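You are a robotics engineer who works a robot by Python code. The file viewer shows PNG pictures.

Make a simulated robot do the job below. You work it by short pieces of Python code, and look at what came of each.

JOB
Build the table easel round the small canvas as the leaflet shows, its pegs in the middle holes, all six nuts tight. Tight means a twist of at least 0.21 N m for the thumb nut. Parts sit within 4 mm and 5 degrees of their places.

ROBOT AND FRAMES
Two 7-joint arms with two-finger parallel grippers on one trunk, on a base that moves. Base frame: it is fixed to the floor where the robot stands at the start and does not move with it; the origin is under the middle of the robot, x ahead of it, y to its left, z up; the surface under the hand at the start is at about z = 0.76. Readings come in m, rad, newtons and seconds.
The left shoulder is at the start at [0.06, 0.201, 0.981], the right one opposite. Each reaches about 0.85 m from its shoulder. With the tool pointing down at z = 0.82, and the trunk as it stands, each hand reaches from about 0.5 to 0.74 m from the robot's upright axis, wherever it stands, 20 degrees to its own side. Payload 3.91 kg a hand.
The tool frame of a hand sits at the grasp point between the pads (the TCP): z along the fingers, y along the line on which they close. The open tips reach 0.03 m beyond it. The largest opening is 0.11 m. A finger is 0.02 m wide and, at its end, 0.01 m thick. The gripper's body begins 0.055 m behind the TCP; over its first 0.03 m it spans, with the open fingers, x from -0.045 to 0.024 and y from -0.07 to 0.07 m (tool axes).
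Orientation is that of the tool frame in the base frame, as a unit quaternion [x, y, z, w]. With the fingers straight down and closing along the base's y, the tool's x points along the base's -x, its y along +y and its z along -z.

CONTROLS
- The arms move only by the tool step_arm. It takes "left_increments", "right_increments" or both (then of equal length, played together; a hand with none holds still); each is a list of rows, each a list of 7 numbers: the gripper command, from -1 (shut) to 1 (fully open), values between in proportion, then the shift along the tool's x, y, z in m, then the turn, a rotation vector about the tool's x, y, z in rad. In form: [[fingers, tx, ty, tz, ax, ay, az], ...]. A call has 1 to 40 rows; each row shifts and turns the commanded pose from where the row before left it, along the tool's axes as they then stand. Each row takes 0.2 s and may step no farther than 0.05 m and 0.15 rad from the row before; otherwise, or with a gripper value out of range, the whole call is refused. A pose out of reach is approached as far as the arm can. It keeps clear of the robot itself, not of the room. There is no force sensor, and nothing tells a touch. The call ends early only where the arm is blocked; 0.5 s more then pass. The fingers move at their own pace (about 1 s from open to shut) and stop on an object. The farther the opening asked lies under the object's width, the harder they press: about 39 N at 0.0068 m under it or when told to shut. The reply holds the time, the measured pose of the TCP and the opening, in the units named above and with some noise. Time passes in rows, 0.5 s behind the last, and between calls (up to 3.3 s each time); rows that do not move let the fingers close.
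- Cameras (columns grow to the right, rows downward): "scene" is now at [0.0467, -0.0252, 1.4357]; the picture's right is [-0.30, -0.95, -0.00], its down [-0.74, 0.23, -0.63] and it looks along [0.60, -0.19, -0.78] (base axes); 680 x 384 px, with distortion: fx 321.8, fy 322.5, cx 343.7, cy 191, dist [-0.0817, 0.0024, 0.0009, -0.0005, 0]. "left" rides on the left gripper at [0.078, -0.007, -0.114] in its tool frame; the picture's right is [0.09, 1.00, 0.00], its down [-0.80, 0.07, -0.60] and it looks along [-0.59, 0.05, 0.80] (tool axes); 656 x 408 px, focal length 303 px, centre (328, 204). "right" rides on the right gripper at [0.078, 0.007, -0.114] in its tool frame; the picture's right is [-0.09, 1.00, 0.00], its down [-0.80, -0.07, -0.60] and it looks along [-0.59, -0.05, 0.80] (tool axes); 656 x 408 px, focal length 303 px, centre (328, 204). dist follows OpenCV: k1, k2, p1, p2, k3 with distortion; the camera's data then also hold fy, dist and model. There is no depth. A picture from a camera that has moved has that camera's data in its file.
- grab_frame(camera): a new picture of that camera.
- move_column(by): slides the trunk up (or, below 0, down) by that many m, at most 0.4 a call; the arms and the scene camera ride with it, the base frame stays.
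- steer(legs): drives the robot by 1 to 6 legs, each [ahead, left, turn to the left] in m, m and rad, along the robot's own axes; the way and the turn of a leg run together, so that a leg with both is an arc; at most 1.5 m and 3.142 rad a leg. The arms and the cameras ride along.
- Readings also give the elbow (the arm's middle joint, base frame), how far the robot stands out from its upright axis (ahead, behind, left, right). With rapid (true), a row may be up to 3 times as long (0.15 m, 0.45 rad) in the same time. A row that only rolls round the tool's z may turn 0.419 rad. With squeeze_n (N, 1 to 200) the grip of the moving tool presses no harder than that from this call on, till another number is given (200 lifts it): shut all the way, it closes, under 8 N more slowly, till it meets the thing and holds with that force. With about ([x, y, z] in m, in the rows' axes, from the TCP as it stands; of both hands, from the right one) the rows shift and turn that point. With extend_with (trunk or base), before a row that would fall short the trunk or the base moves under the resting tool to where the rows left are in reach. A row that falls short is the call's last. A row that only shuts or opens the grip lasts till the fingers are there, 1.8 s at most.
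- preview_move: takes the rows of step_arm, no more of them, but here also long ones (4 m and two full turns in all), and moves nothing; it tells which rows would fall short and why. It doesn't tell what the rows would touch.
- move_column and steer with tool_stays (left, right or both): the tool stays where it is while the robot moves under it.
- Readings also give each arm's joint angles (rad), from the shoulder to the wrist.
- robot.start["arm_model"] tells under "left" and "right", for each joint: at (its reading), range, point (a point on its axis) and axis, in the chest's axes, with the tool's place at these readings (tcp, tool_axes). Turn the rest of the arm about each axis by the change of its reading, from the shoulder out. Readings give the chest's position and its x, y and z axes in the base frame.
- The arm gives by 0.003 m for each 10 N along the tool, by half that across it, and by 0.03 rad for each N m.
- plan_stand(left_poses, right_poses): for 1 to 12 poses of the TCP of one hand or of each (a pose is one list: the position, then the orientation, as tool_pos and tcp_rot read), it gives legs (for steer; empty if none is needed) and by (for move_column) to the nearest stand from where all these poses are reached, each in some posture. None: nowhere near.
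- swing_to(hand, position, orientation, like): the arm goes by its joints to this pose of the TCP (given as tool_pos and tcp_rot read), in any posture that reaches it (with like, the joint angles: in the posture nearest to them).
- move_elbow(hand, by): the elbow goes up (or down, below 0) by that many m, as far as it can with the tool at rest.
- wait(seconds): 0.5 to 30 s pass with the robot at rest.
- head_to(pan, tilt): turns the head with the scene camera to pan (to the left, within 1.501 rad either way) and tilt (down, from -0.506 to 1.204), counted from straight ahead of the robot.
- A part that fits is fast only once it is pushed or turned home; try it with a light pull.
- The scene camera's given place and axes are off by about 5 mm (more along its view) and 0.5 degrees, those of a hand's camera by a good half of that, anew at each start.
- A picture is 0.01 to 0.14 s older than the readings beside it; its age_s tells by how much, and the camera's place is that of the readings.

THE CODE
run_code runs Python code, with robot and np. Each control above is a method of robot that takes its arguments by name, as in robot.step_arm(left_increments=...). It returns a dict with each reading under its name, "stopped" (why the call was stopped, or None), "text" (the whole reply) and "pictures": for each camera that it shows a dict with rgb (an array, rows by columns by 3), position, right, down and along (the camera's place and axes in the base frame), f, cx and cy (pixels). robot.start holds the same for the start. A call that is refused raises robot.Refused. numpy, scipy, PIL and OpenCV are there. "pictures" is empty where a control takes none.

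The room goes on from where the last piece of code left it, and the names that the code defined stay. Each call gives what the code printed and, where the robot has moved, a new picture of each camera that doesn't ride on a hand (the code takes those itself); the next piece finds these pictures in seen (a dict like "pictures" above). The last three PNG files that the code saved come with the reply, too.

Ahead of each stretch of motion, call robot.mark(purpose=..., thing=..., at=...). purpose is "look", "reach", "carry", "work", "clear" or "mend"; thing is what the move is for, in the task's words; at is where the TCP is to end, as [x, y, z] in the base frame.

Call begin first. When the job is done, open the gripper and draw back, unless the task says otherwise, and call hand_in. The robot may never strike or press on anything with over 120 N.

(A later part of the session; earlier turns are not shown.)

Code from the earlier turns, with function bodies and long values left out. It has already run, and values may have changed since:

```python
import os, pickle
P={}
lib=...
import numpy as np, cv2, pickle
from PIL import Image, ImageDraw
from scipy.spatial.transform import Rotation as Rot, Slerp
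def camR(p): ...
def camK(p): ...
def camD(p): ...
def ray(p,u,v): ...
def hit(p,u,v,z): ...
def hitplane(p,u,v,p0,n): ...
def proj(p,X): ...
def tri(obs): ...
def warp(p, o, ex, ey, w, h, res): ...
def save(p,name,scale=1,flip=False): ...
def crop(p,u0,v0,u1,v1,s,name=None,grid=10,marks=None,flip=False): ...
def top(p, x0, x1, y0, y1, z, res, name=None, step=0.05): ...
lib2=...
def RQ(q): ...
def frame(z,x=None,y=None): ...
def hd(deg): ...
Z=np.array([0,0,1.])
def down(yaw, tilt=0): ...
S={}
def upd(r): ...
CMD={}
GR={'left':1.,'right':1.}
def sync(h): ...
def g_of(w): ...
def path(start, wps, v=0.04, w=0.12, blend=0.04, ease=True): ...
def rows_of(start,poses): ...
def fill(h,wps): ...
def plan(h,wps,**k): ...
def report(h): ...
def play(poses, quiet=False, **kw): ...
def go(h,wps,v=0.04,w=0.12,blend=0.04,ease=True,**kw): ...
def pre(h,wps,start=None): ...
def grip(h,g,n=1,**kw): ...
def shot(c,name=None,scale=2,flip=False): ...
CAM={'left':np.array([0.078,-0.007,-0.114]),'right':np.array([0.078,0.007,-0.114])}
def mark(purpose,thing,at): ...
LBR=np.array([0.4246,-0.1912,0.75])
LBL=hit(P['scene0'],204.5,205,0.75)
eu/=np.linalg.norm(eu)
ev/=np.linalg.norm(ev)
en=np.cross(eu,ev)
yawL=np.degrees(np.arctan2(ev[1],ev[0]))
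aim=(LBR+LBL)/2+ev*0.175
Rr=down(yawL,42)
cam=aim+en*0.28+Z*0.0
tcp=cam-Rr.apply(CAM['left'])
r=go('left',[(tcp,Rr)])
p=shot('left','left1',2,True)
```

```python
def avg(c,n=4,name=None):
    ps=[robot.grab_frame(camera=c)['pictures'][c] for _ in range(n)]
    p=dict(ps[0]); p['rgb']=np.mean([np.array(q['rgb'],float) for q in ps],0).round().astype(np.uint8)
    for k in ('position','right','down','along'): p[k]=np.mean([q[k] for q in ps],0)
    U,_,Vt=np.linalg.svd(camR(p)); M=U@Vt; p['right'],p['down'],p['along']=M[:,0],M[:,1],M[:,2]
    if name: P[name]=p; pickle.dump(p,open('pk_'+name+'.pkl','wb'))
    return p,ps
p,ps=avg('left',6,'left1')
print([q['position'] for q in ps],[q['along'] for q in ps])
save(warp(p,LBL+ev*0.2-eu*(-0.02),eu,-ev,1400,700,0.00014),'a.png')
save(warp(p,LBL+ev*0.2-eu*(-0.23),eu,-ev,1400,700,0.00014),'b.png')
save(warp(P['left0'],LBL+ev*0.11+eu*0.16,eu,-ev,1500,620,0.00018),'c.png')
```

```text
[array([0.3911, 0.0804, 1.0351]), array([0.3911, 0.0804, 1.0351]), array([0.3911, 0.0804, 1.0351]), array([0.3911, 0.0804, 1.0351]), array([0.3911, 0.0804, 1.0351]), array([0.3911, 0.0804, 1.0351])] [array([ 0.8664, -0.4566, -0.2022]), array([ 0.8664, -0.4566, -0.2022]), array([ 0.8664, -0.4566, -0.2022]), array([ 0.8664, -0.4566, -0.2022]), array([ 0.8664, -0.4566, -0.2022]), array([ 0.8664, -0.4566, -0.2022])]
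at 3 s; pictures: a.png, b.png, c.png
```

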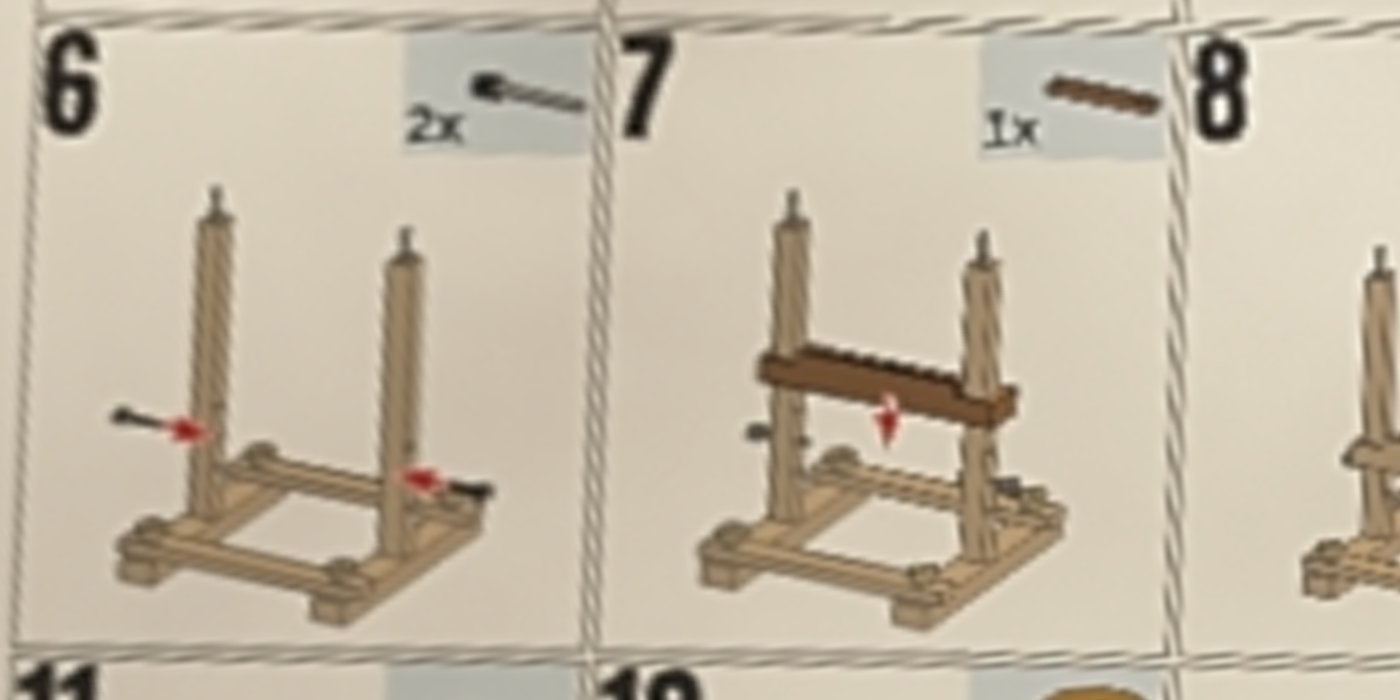

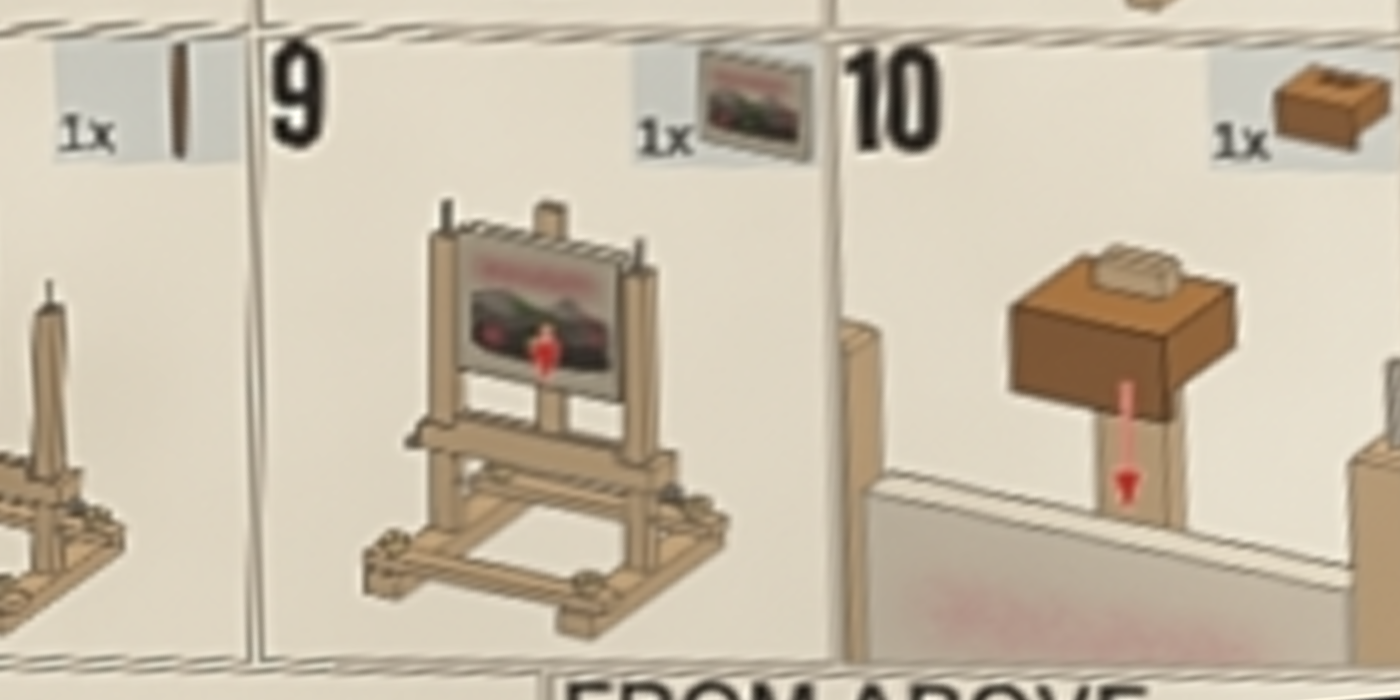

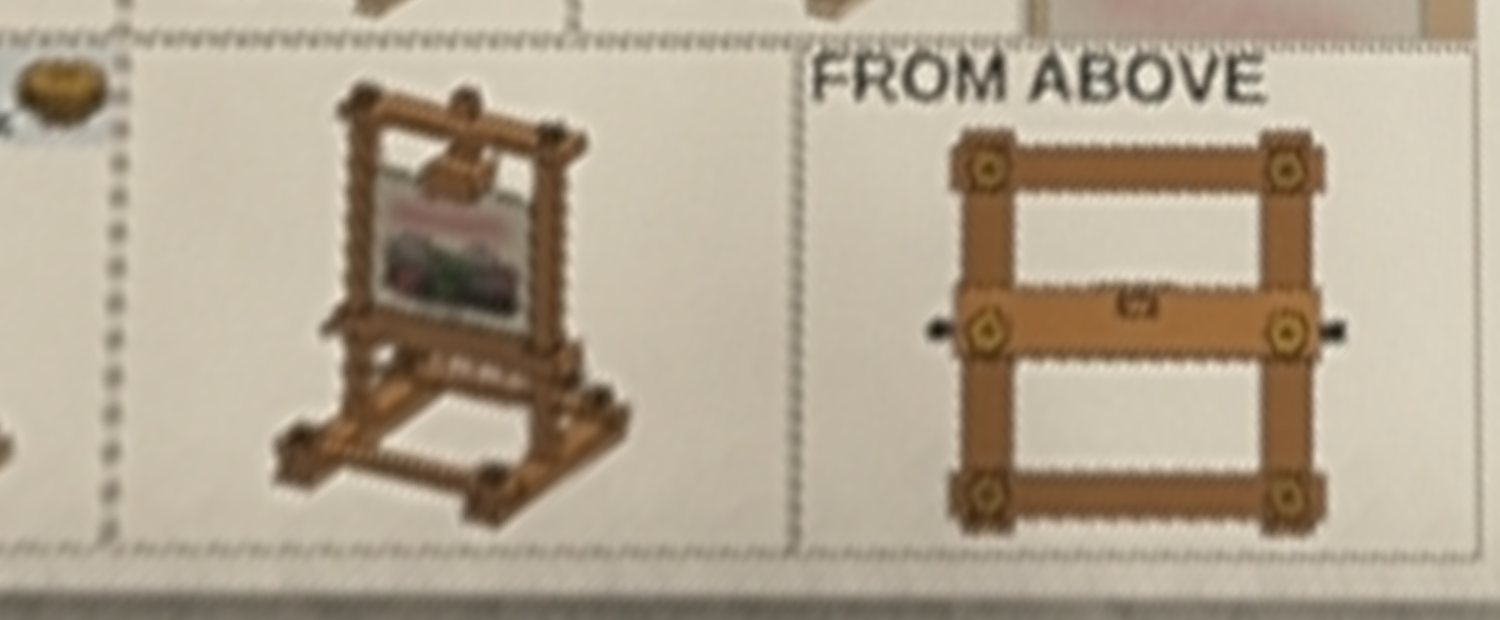

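```python
P['scene1']=seen['scene']
mark('look','table and floor',S['left'][0])
r=upd(robot.head_to(pan=-0.45,tilt=1.2))
print(r['text'])
p=shot('scene','scene2',2)
print({k:v for k,v in p.items() if k!='rgb'})
top(p,-0.3,1.2,-1.4,0.6,0.0,0.002,'t0.png',0.1)
```

```text
time_s: 4.2
left_tool_pos: [0.5103, 0.0164, 1.0011]
left_tcp_rot: [0.248, 0.9, -0.094, 0.345]
left_finger_gap: 0.1101
left_joint angles: [-0.525, 0.375, -0.072, 1.854, -0.496, 0.37, 0.229]
left_elbow: [0.1636, 0.2503, 1.298]
right_tool_pos: [0.2899, -0.425, 1.0823]
right_tcp_rot: [0.0, 1.0, 0.001, -0.001]
right_finger_gap: 0.1101
right_joint angles: [0.469, -0.176, 0.031, 1.646, -0.311, 1.524, -0.447]
right_elbow: [0.0083, -0.2907, 1.2998]
trunk travel left (down, up): [-0.425, 0.165]
robot x, y, heading: [-0.0023, -0.0023, -0.003]
stands out: [0.566, 0.287, 0.318, 0.495]
chest position: [0.0011, 0.0002, 0.9816]
chest axes: [[1.0, 0.0, -0.0011], [0.0, 1.0, 0.0006], [0.0011, -0.0006, 1.0]]
head pan, tilt: [-0.45, 1.201]
{'position': array([ 0.0231, -0.0258,  1.4142]), 'right': array([-0.4347, -0.9006, -0.0001]), 'down': array([-0.84  ,  0.4055, -0.3606]), 'along': array([ 0.3248, -0.1567, -0.9327]), 'f': 321.8, 'cx': 343.7, 'cy': 191.0, 'fy': 322.5, 'dist': array([-0.0817,  0.0024,  0.0009, -0.0005,  0.    ]), 'model': 'radial', 'age_s': 0.041}
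at 4 s; pictures: scene, scene2.png, t0.png
```

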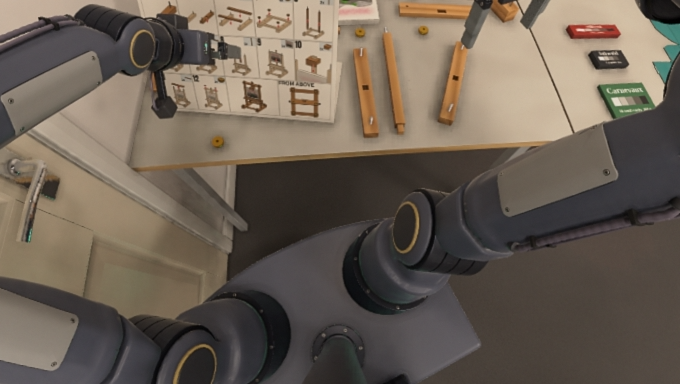

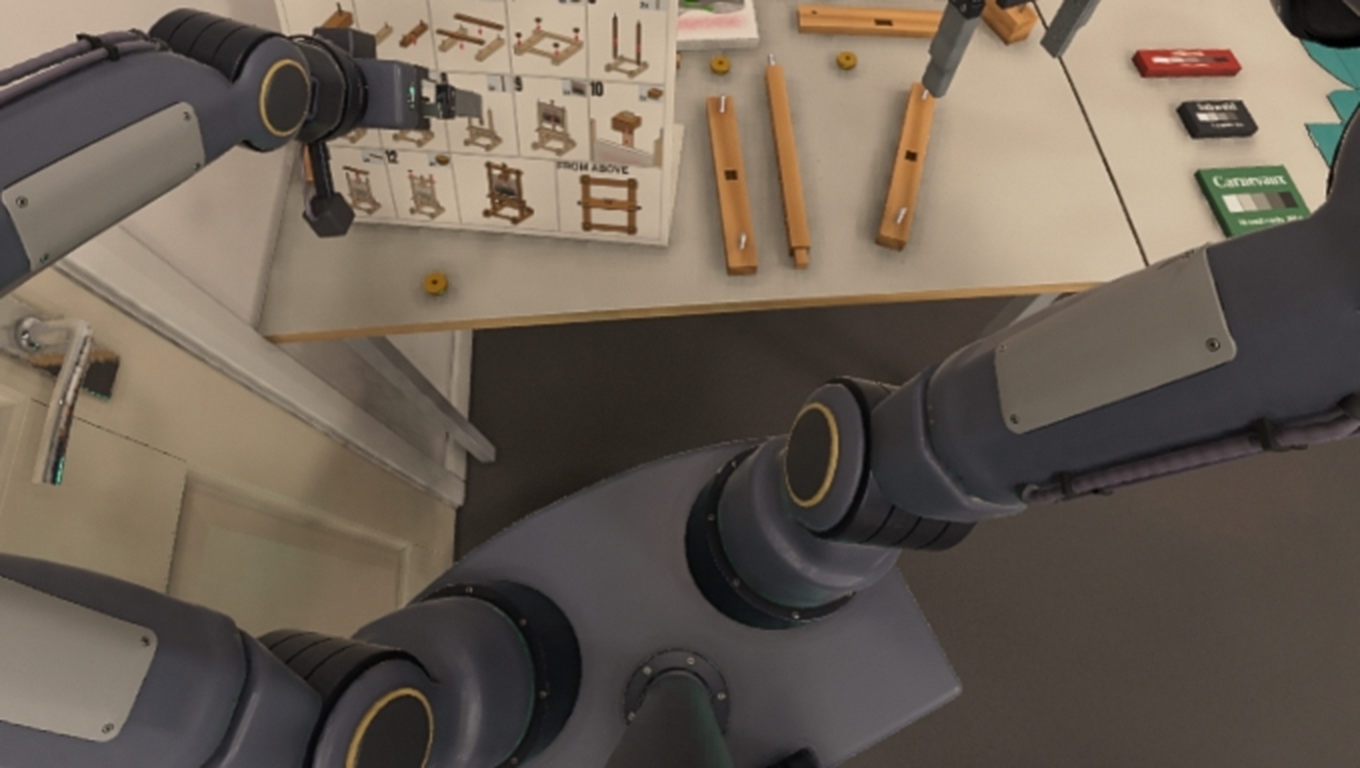

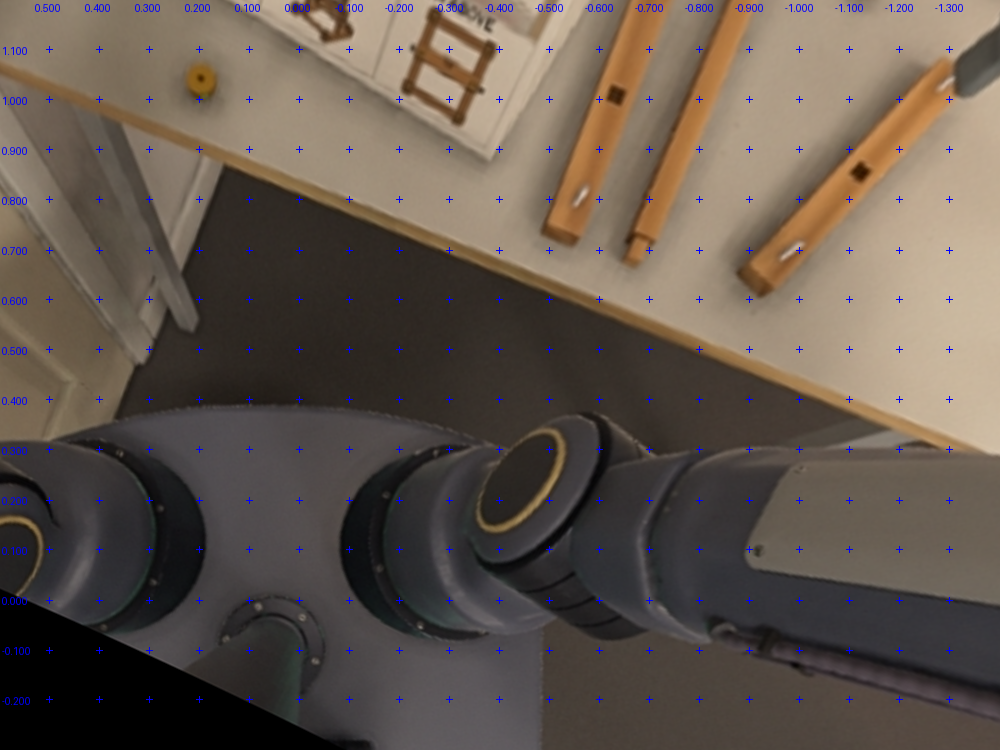

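```python
p=P['scene2']
e1=hit(p,137,168,0.745); e2=hit(p,540,142,0.745); print(e1,e2)
d=e1-e2; d/=np.linalg.norm(d); print(np.degrees(np.arctan2(d[1],d[0]))-90)
TH=-21.5; N=hd(TH); L=hd(TH+90)
def nl(X): X=np.array(X); return np.array([X@N,X@L,X[2]])
def W(n,l,z): return N*n+L*l+Z*z
print(nl(e1),nl(e2))
st=W(0.13,-0.2,0)
mark('reach','foot',W(0.64,-0.185,1.16))
r=upd(robot.move_column(by=0.15))
r=upd(robot.steer(legs=[[float(st[0]),float(st[1]),float(np.radians(TH))]]))
print(r['text'])
r=upd(robot.head_to(pan=0.1,tilt=0.92))
sync('left');sync('right')
p=shot('scene','scene3',2); shot('left','left3',2,True); shot('right','right3',2,True)
```

```text
[0.523  0.2792 0.745 ] [ 0.1625 -0.6297  0.745 ]
-21.637273843568494
[0.3843 0.4514 0.745 ] [ 0.382  -0.5263  0.745 ]
time_s: 8.7
left_tool_pos: [0.4873, -0.4029, 1.1518]
left_tcp_rot: [0.409, 0.839, -0.156, 0.321]
left_finger_gap: 0.1101
left_joint angles: [-0.527, 0.375, -0.073, 1.854, -0.496, 0.37, 0.229]
left_elbow: [0.2533, -0.0618, 1.4456]
right_tool_pos: [0.1245, -0.7355, 1.2313]
right_tcp_rot: [0.182, 0.983, 0.002, -0.001]
right_finger_gap: 0.1101
right_joint angles: [0.469, -0.176, 0.031, 1.644, -0.309, 1.524, -0.447]
right_elbow: [-0.0899, -0.5075, 1.4535]
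trunk travel left (down, up): [-0.575, 0.015]
robot x, y, heading: [0.0085, -0.2346, -0.364]
stands out: [0.566, 0.287, 0.317, 0.496]
chest position: [0.0069, -0.2357, 1.1298]
chest axes: [[0.9337, -0.358, -0.0012], [0.358, 0.9337, 0.001], [0.0008, -0.0014, 1.0]]
head pan, tilt: [-0.45, 1.201]
at 10 s; pictures: scene, scene3.png, left3.png, right3.png
```

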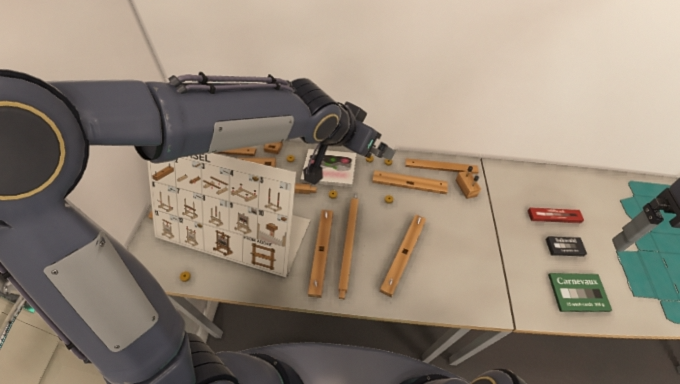

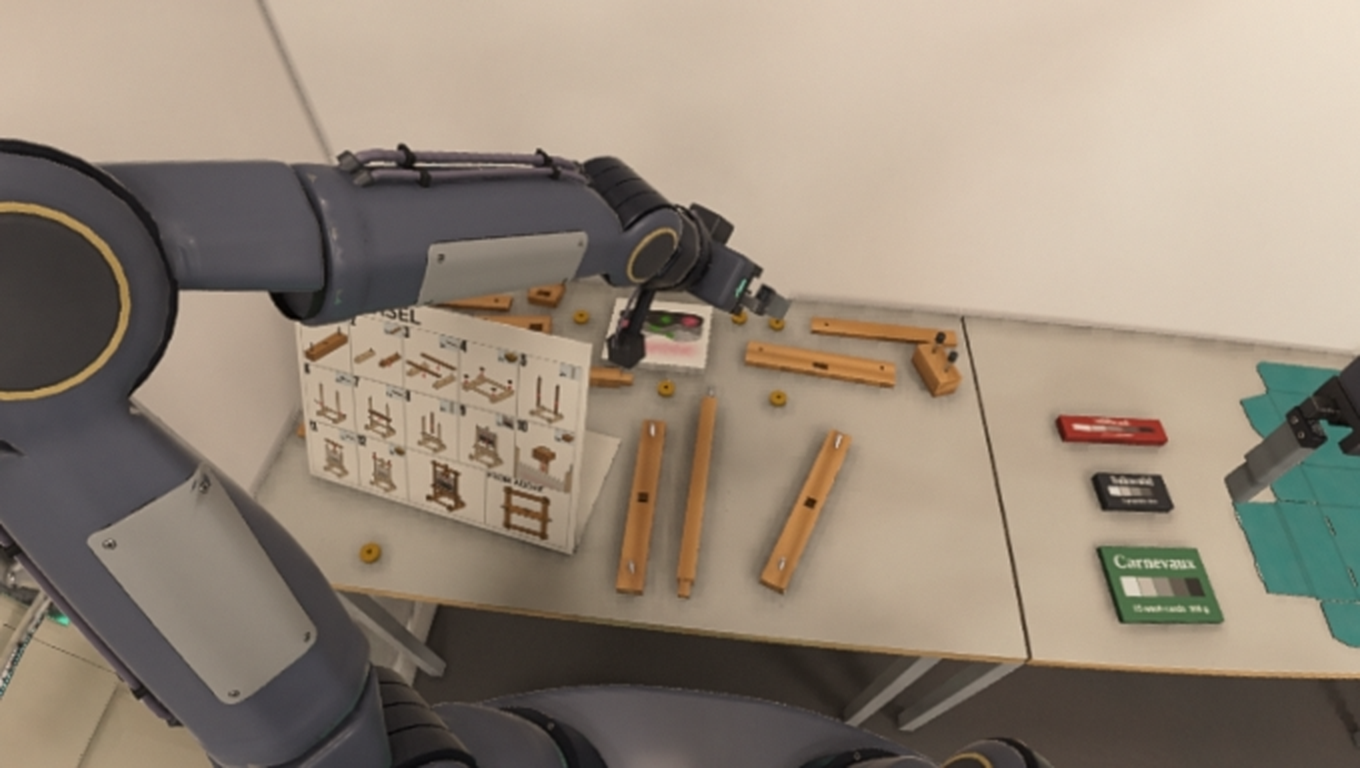

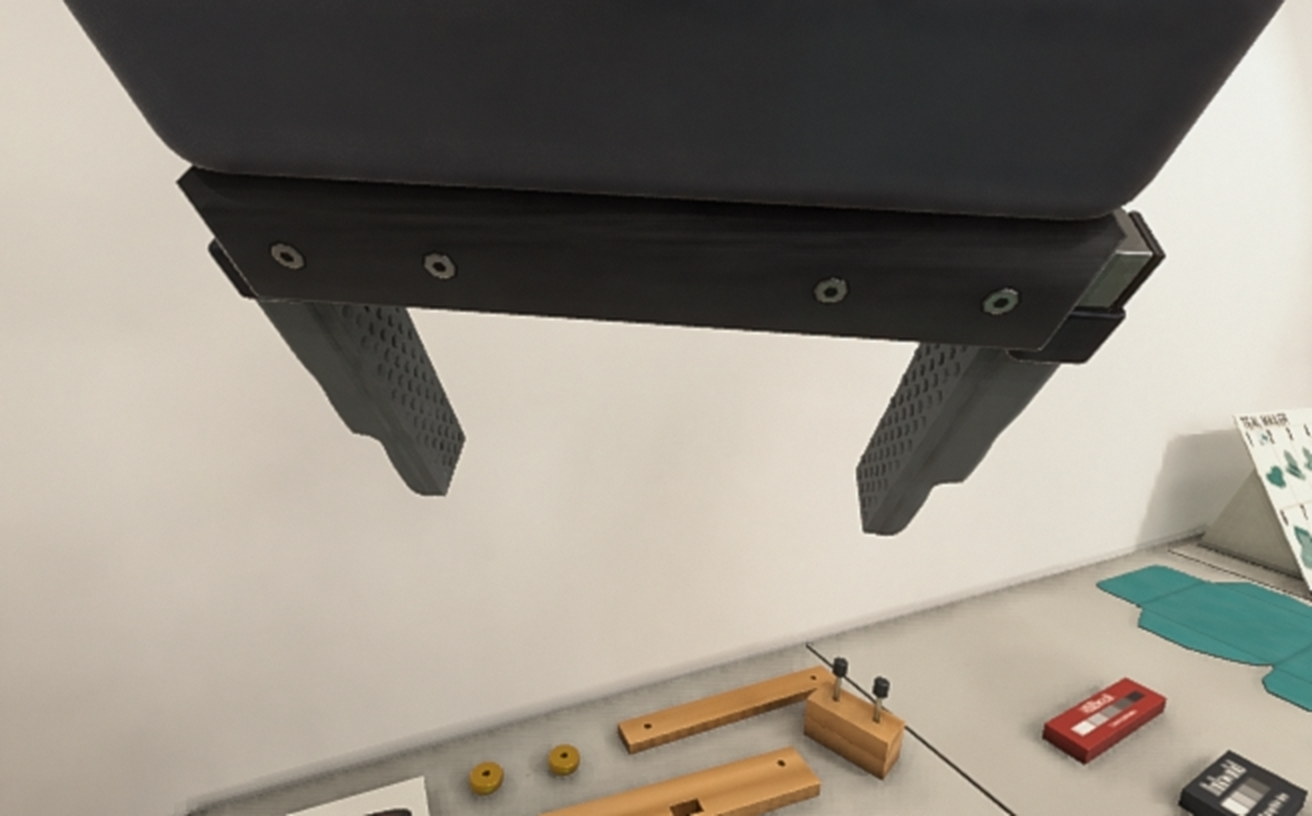

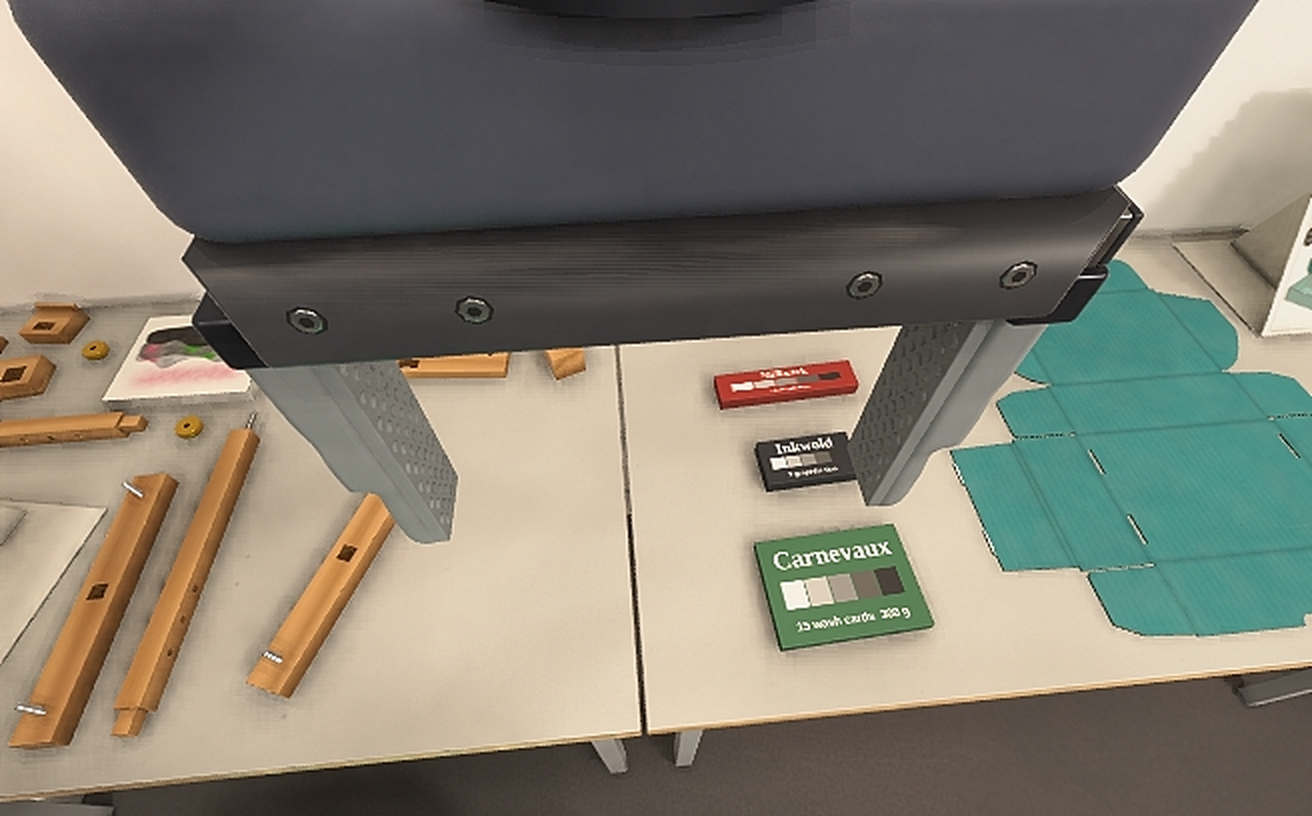

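```python
lib3=r'''
TH=-21.5; N=hd(TH); L=hd(TH+90)
def nl(X): X=np.array(X); return np.stack([X@N,X@L,X[...,2]],-1)
def W(n,l=None,z=None):
    if l is None: n,l,z=n
    return N*n+L*l+Z*z
def D(yaw=0,tilt=0): return down(TH+yaw,tilt)
def topn(p,n0,n1,l0,l1,z,res,name=None,step=0.05,marks=None):
    w=int((l1-l0)/res);h=int((n1-n0)/res)
    a=warp(p,W(n1,l1,z),-L,-N,w,h,res)
    im=Image.fromarray(a); d=ImageDraw.Draw(im)
    for x in np.arange(np.ceil(n0/step)*step,n1,step):
        j=(n1-x)/res; d.text((2,j-5),'%.3f'%x,fill=(0,0,255))
        for y in np.arange(np.ceil(l0/step)*step,l1,step):
            i=(l1-y)/res; d.line([(i-3,j),(i+3,j)],fill=(0,0,255)); d.line([(i,j-3),(i,j+3)],fill=(0,0,255))
    for y in np.arange(np.ceil(l0/step)*step,l1,step):
        i=(l1-y)/res; d.text((i-15,2),'%.3f'%y,fill=(0,0,255))
    if marks is not None:
        for m in marks:
            i=(l1-m[1])/res; j=(n1-m[0])/res; d.line([(i-6,j),(i+6,j)],fill=(0,255,0)); d.line([(i,j-6),(i,j+6)],fill=(0,255,0))
    if name: im.save(name)
    return im
AM=robot.start['arm_model']
def chest():
    r=S['r']; return np.array(r['chest position']),np.array(r['chest axes']).T
def fk(h,q,ch=None):
    m=AM[h]; c,C=ch if ch is not None else chest()
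    R=np.eye(3); t=np.zeros(3); pts=[]; axs=[]
    for i in range(7):
        a=np.array(m['axis'][i]); a=a/np.linalg.norm(a); p=np.array(m['point'][i])
        pts.append(R@p+t); axs.append(R@a)
        Ri=Rot.from_rotvec(a*(q[i]-m['at'][i])).as_matrix()
        t=R@(p-Ri@p)+t; R=R@Ri
    tcp=R@np.array(m['tcp'])+t; T=R@np.array(m['tool_axes']).T
    return c+C@tcp,Rot.from_matrix(C@T),np.array(pts)@C.T+c,np.array(axs)@C.T
def ik(h,p,R,q0,ch=None,it=60):
    q=np.array(q0,float); rg=np.array(AM[h]['range'])
    for _ in range(it):
        t,T,pts,axs=fk(h,q,ch)
        e=np.r_[p-t,0.3*(R*T.inv()).as_rotvec()]
        if np.linalg.norm(e)<2e-4: break
        J=np.vstack([np.cross(axs,t-pts).T,0.3*axs.T])
        dq=J.T@np.linalg.solve(J@J.T+1e-4*np.eye(6),e)
        q=np.clip(q+dq*min(1,0.3/np.abs(dq).max()),rg[:,0]+0.03,rg[:,1]-0.03)
    return q,np.linalg.norm(e)
'''
open('lib3.py','w').write(lib3); exec(lib3)
for h in ('left','right'):
    t,T,pts,axs=fk(h,S[h+'_q']); print(t-S[h][0],(T*S[h][1].inv()).as_rotvec()); print(nl(pts)); print(np.linalg.norm(np.diff(pts,axis=0),axis=1))
topn(P['scene3'],0.35,1.05,-0.7,0.5,0.76,0.001,'t0.png')
topn(P['right3'],0.35,1.05,-0.7,0.5,0.76,0.001,'t1.png')
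print(nl(LBL),nl(LBR),nl(LBL+ev*0.308),nl(LBR+ev*0.308))
```

```text
[-0.0022  0.0018  0.0009] [-0.0002 -0.0017  0.003 ]
[[ 0.1495 -0.0678  0.9795]
 [ 0.149  -0.0125  1.1307]
 [ 0.1809  0.0027  1.2257]
 [ 0.2554  0.038   1.4474]
 [ 0.3275 -0.0138  1.4017]
 [ 0.4807 -0.1238  1.3045]
 [ 0.5211 -0.1475  1.2524]]
[0.1609 0.1014 0.2365 0.0999 0.2121 0.07  ]
[-0.0014  0.0021  0.0001] [-0.0024  0.0014  0.0012]
[[ 0.1523 -0.3602  0.9796]
 [ 0.1528 -0.4154  1.1308]
 [ 0.1372 -0.4421  1.2273]
 [ 0.1008 -0.5046  1.4526]
 [ 0.1912 -0.5468  1.4476]
 [ 0.3831 -0.6364  1.4371]
 [ 0.3829 -0.6364  1.367 ]]
[0.1609 0.1014 0.2366 0.0999 0.2121 0.0701]
[0.5364 0.4035 0.75  ] [ 0.4651 -0.0223  0.75  ] [0.6761 0.3801 1.0235] [ 0.6049 -0.0457  1.0235]
at 10 s; pictures: t0.png, t1.png
```

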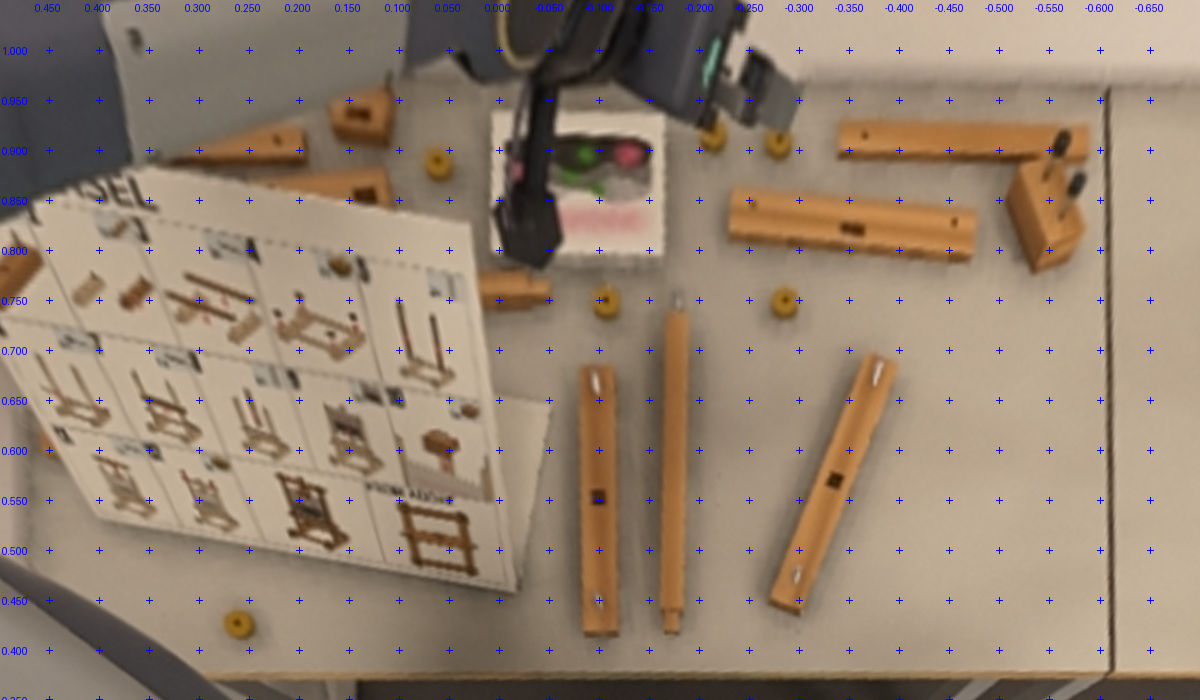

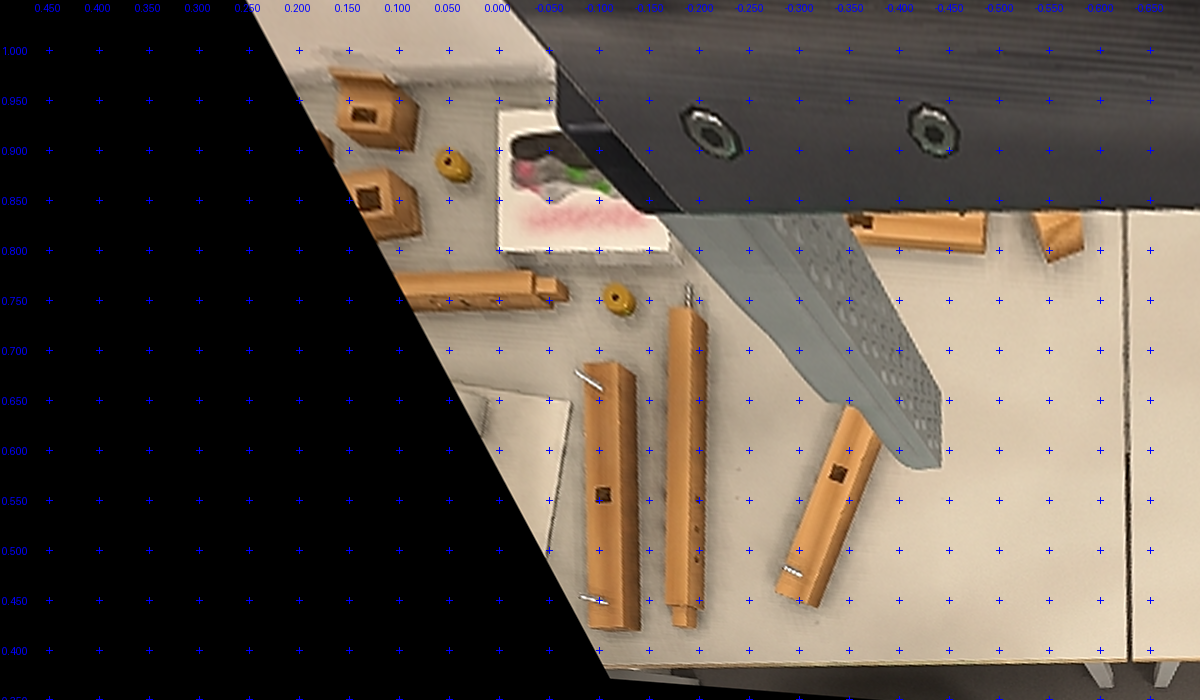

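```python
p=P['scene3']
for uv in [(855,720),(908,726),(438,673)]: print(nl(hit(p,uv[0]/2,uv[1]/2,0)))
RL=D(68,14); pL=W(0.745,0.10,1.115)
RR=D(105,25); pR=W(0.40,-0.60,1.13)
print(nl(pL+RL.apply(CAM['left'])),nl(pR+RR.apply(CAM['right'])))
pre('left',[(W(0.69,-0.05,1.14),D(20,25)),(pL,RL)])
pre('right',[(pR,RR)])
for h,p_,R_ in (('left',pL,RL),('right',pR,RR)):
    q,e=ik(h,p_,R_,S[h+'_q']); print(q,e,nl(fk(h,q)[2][[3,5]]))
```

```text
[ 0.4285 -0.5564  0.    ]
[ 0.4258 -0.6765  0.    ]
[0.4214 0.4134 0.    ]
[0.7128 0.0016 1.2067] [ 0.424  -0.7166  1.2004]
every row is in reach
every row is in reach
[-0.1944  0.9498 -0.5491  0.7109 -0.122   1.3856  1.064 ] 5.443596091763356e-06 [[0.4184 0.0077 1.3337]
 [0.7264 0.054  1.3139]]
[ 0.3787  0.0755 -0.2587  1.7257  0.0161  1.4722 -2.445 ] 1.4109929098539093e-05 [[ 0.1776 -0.5394  1.4443]
 [ 0.4225 -0.6838  1.3159]]
at 10 s; pictures: scene
```

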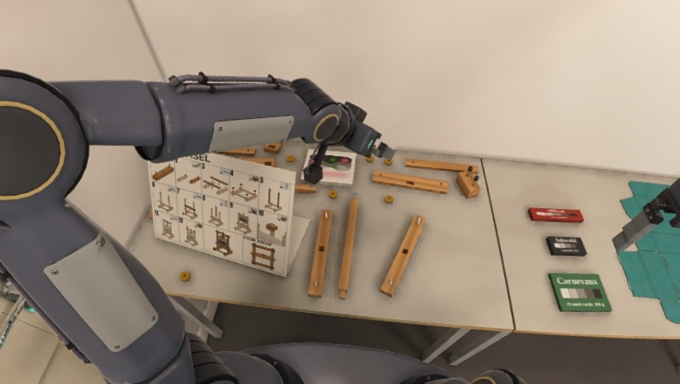

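```python
mark('look','parts behind the leaflet',pL)
r=play({'left':plan('left',[(W(0.69,-0.05,1.14),D(20,25)),(pL,RL)],w=0.14),'right':plan('right',[(pR,RR)],w=0.14)})
shot('left','left4',2,True); shot('right','right4',2,True)
topn(P['left4'],0.55,1.05,-0.1,0.55,0.76,0.0006,'t0.png')
```

```text
left pos [ 0.729  -0.1787  1.1154] err mm [-0.8  1.3  0.4] rot err deg [-0.08  0.07  0.28] gap 0.1101 q [-0.18  0.92 -0.51  0.74 -0.16  1.38  1.08] t 14.2
right pos [ 0.1526 -0.7046  1.1315] err mm [0.3 0.3 1.5] rot err deg [ 0.04 -0.02 -0.15] gap 0.1101 q [ 0.4   0.06 -0.24  1.74  0.01  1.47 -2.44] t 14.2
at 14 s; pictures: scene, left4.png, right4.png, t0.png
```

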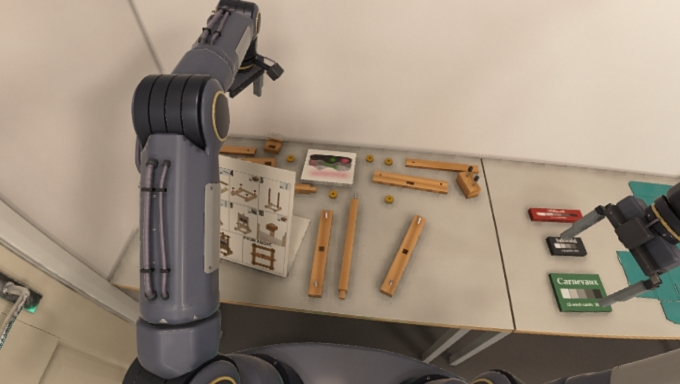

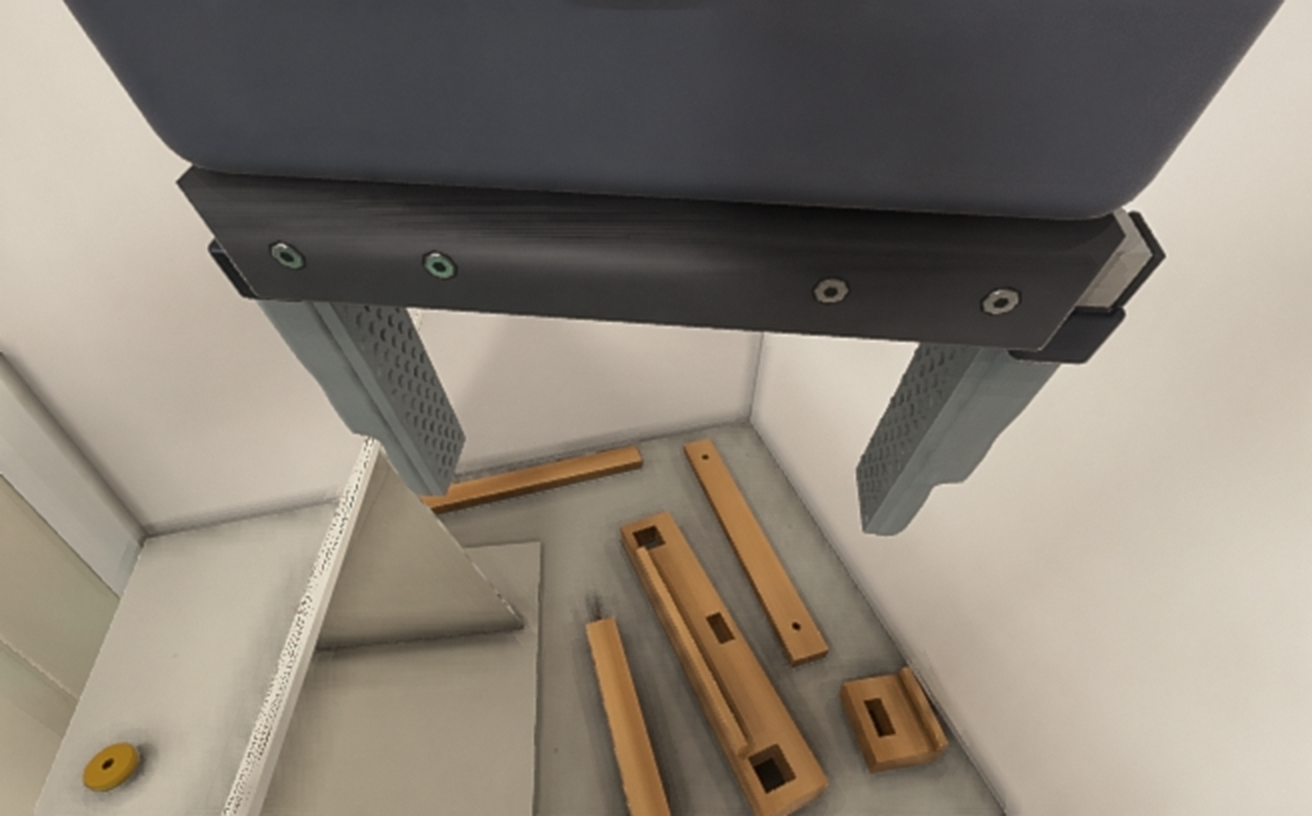

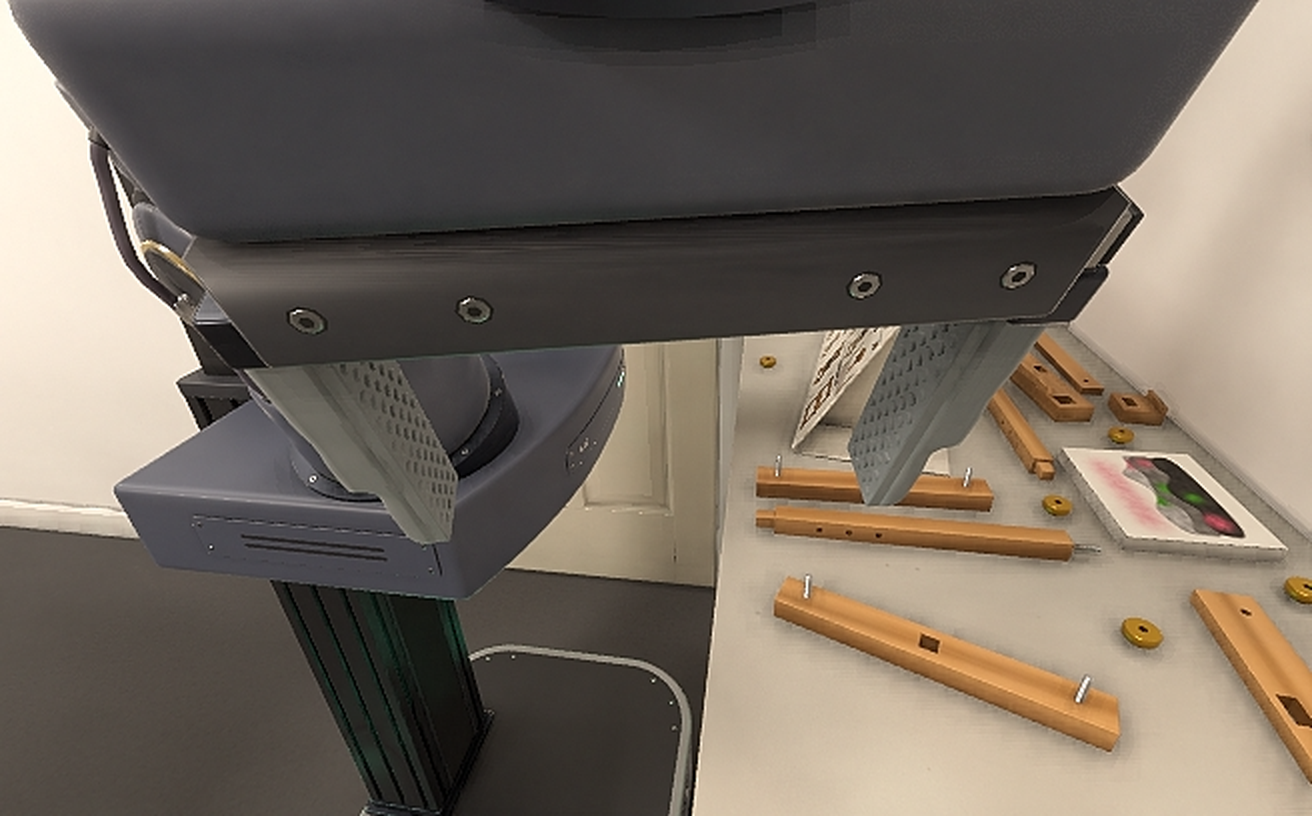

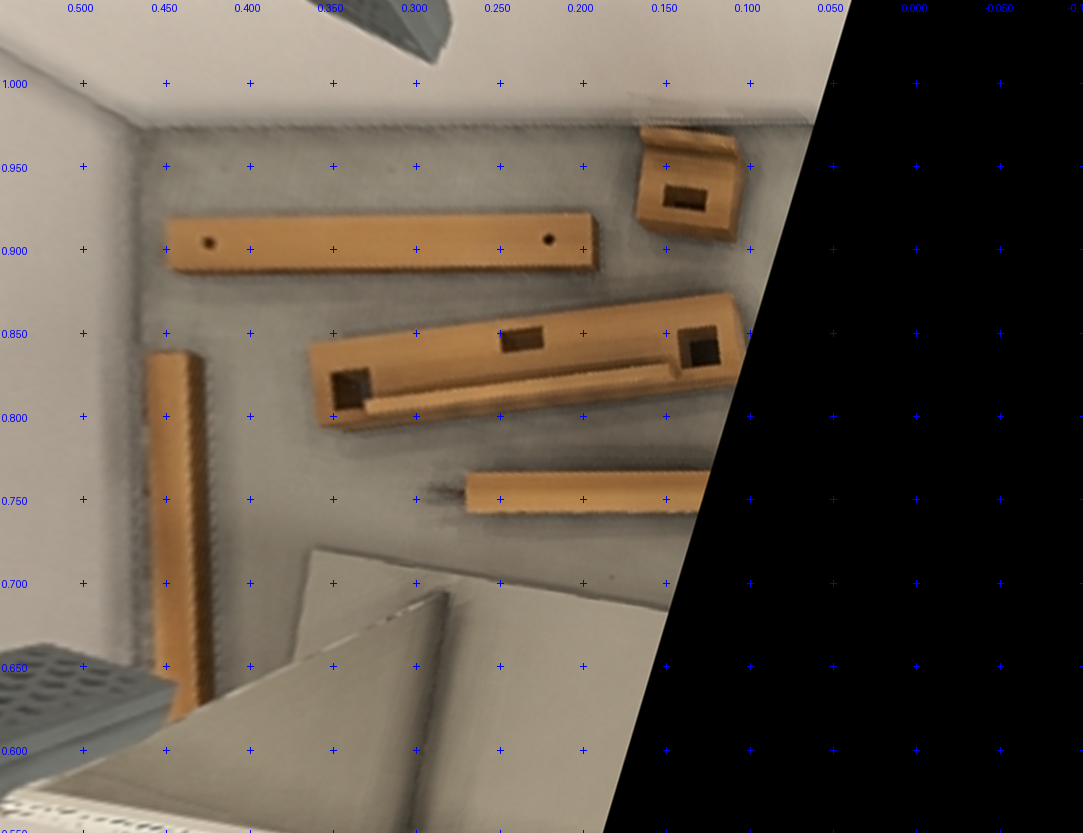

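```python
import time; print(os.cpu_count())
P['scene4']=seen['scene']
avg('left',5,'left4'); avg('right',5,'right4'); avg('scene',5,'scene4')
def flipped(p):
    q=dict(p); h,w=p['rgb'].shape[:2]; q['rgb']=np.ascontiguousarray(p['rgb'][::-1,::-1]); q['right']=-np.array(p['right']); q['down']=-np.array(p['down']); q['cx']=w-1-p['cx']; q['cy']=h-1-p['cy']; return q
crop(flipped(P['left4']),280,205,490,408,6,'a.png')
crop(flipped(P['right4']),370,170,656,400,5,'b.png')
f=flipped(P['right4'])
for uv,l in [((457,598),-0.215-0.215),((463,507),-0.43),((115,488),-0.43),((163,568),-0.43),((445,790),-0.29),((450,602),-0.29),((625,375),-0.215)]:
    print(uv,nl(hitplane(f,uv[0]/2,uv[1]/2,W(0,l,0),L)))
for uv in [(692,760),(600,652),(490,715)]: print(nl(hit(f,uv[0]/2,uv[1]/2,0.2)))
```

```text
2
(457, 598) [ 0.2123 -0.43    0.8702]
(463, 507) [ 0.2344 -0.43    0.956 ]
(115, 488) [-0.048  -0.43    0.9444]
(163, 568) [-0.0458 -0.43    0.8648]
(445, 790) [ 0.0084 -0.29    0.3155]
(450, 602) [ 0.0994 -0.29    0.7019]
(625, 375) [ 0.2946 -0.215   0.9514]
[ 0.3414 -0.1232  0.2   ]
[0.1345 0.0621 0.2   ]
[-0.0276 -0.0994  0.2   ]
at 14 s; pictures: a.png, b.png
```

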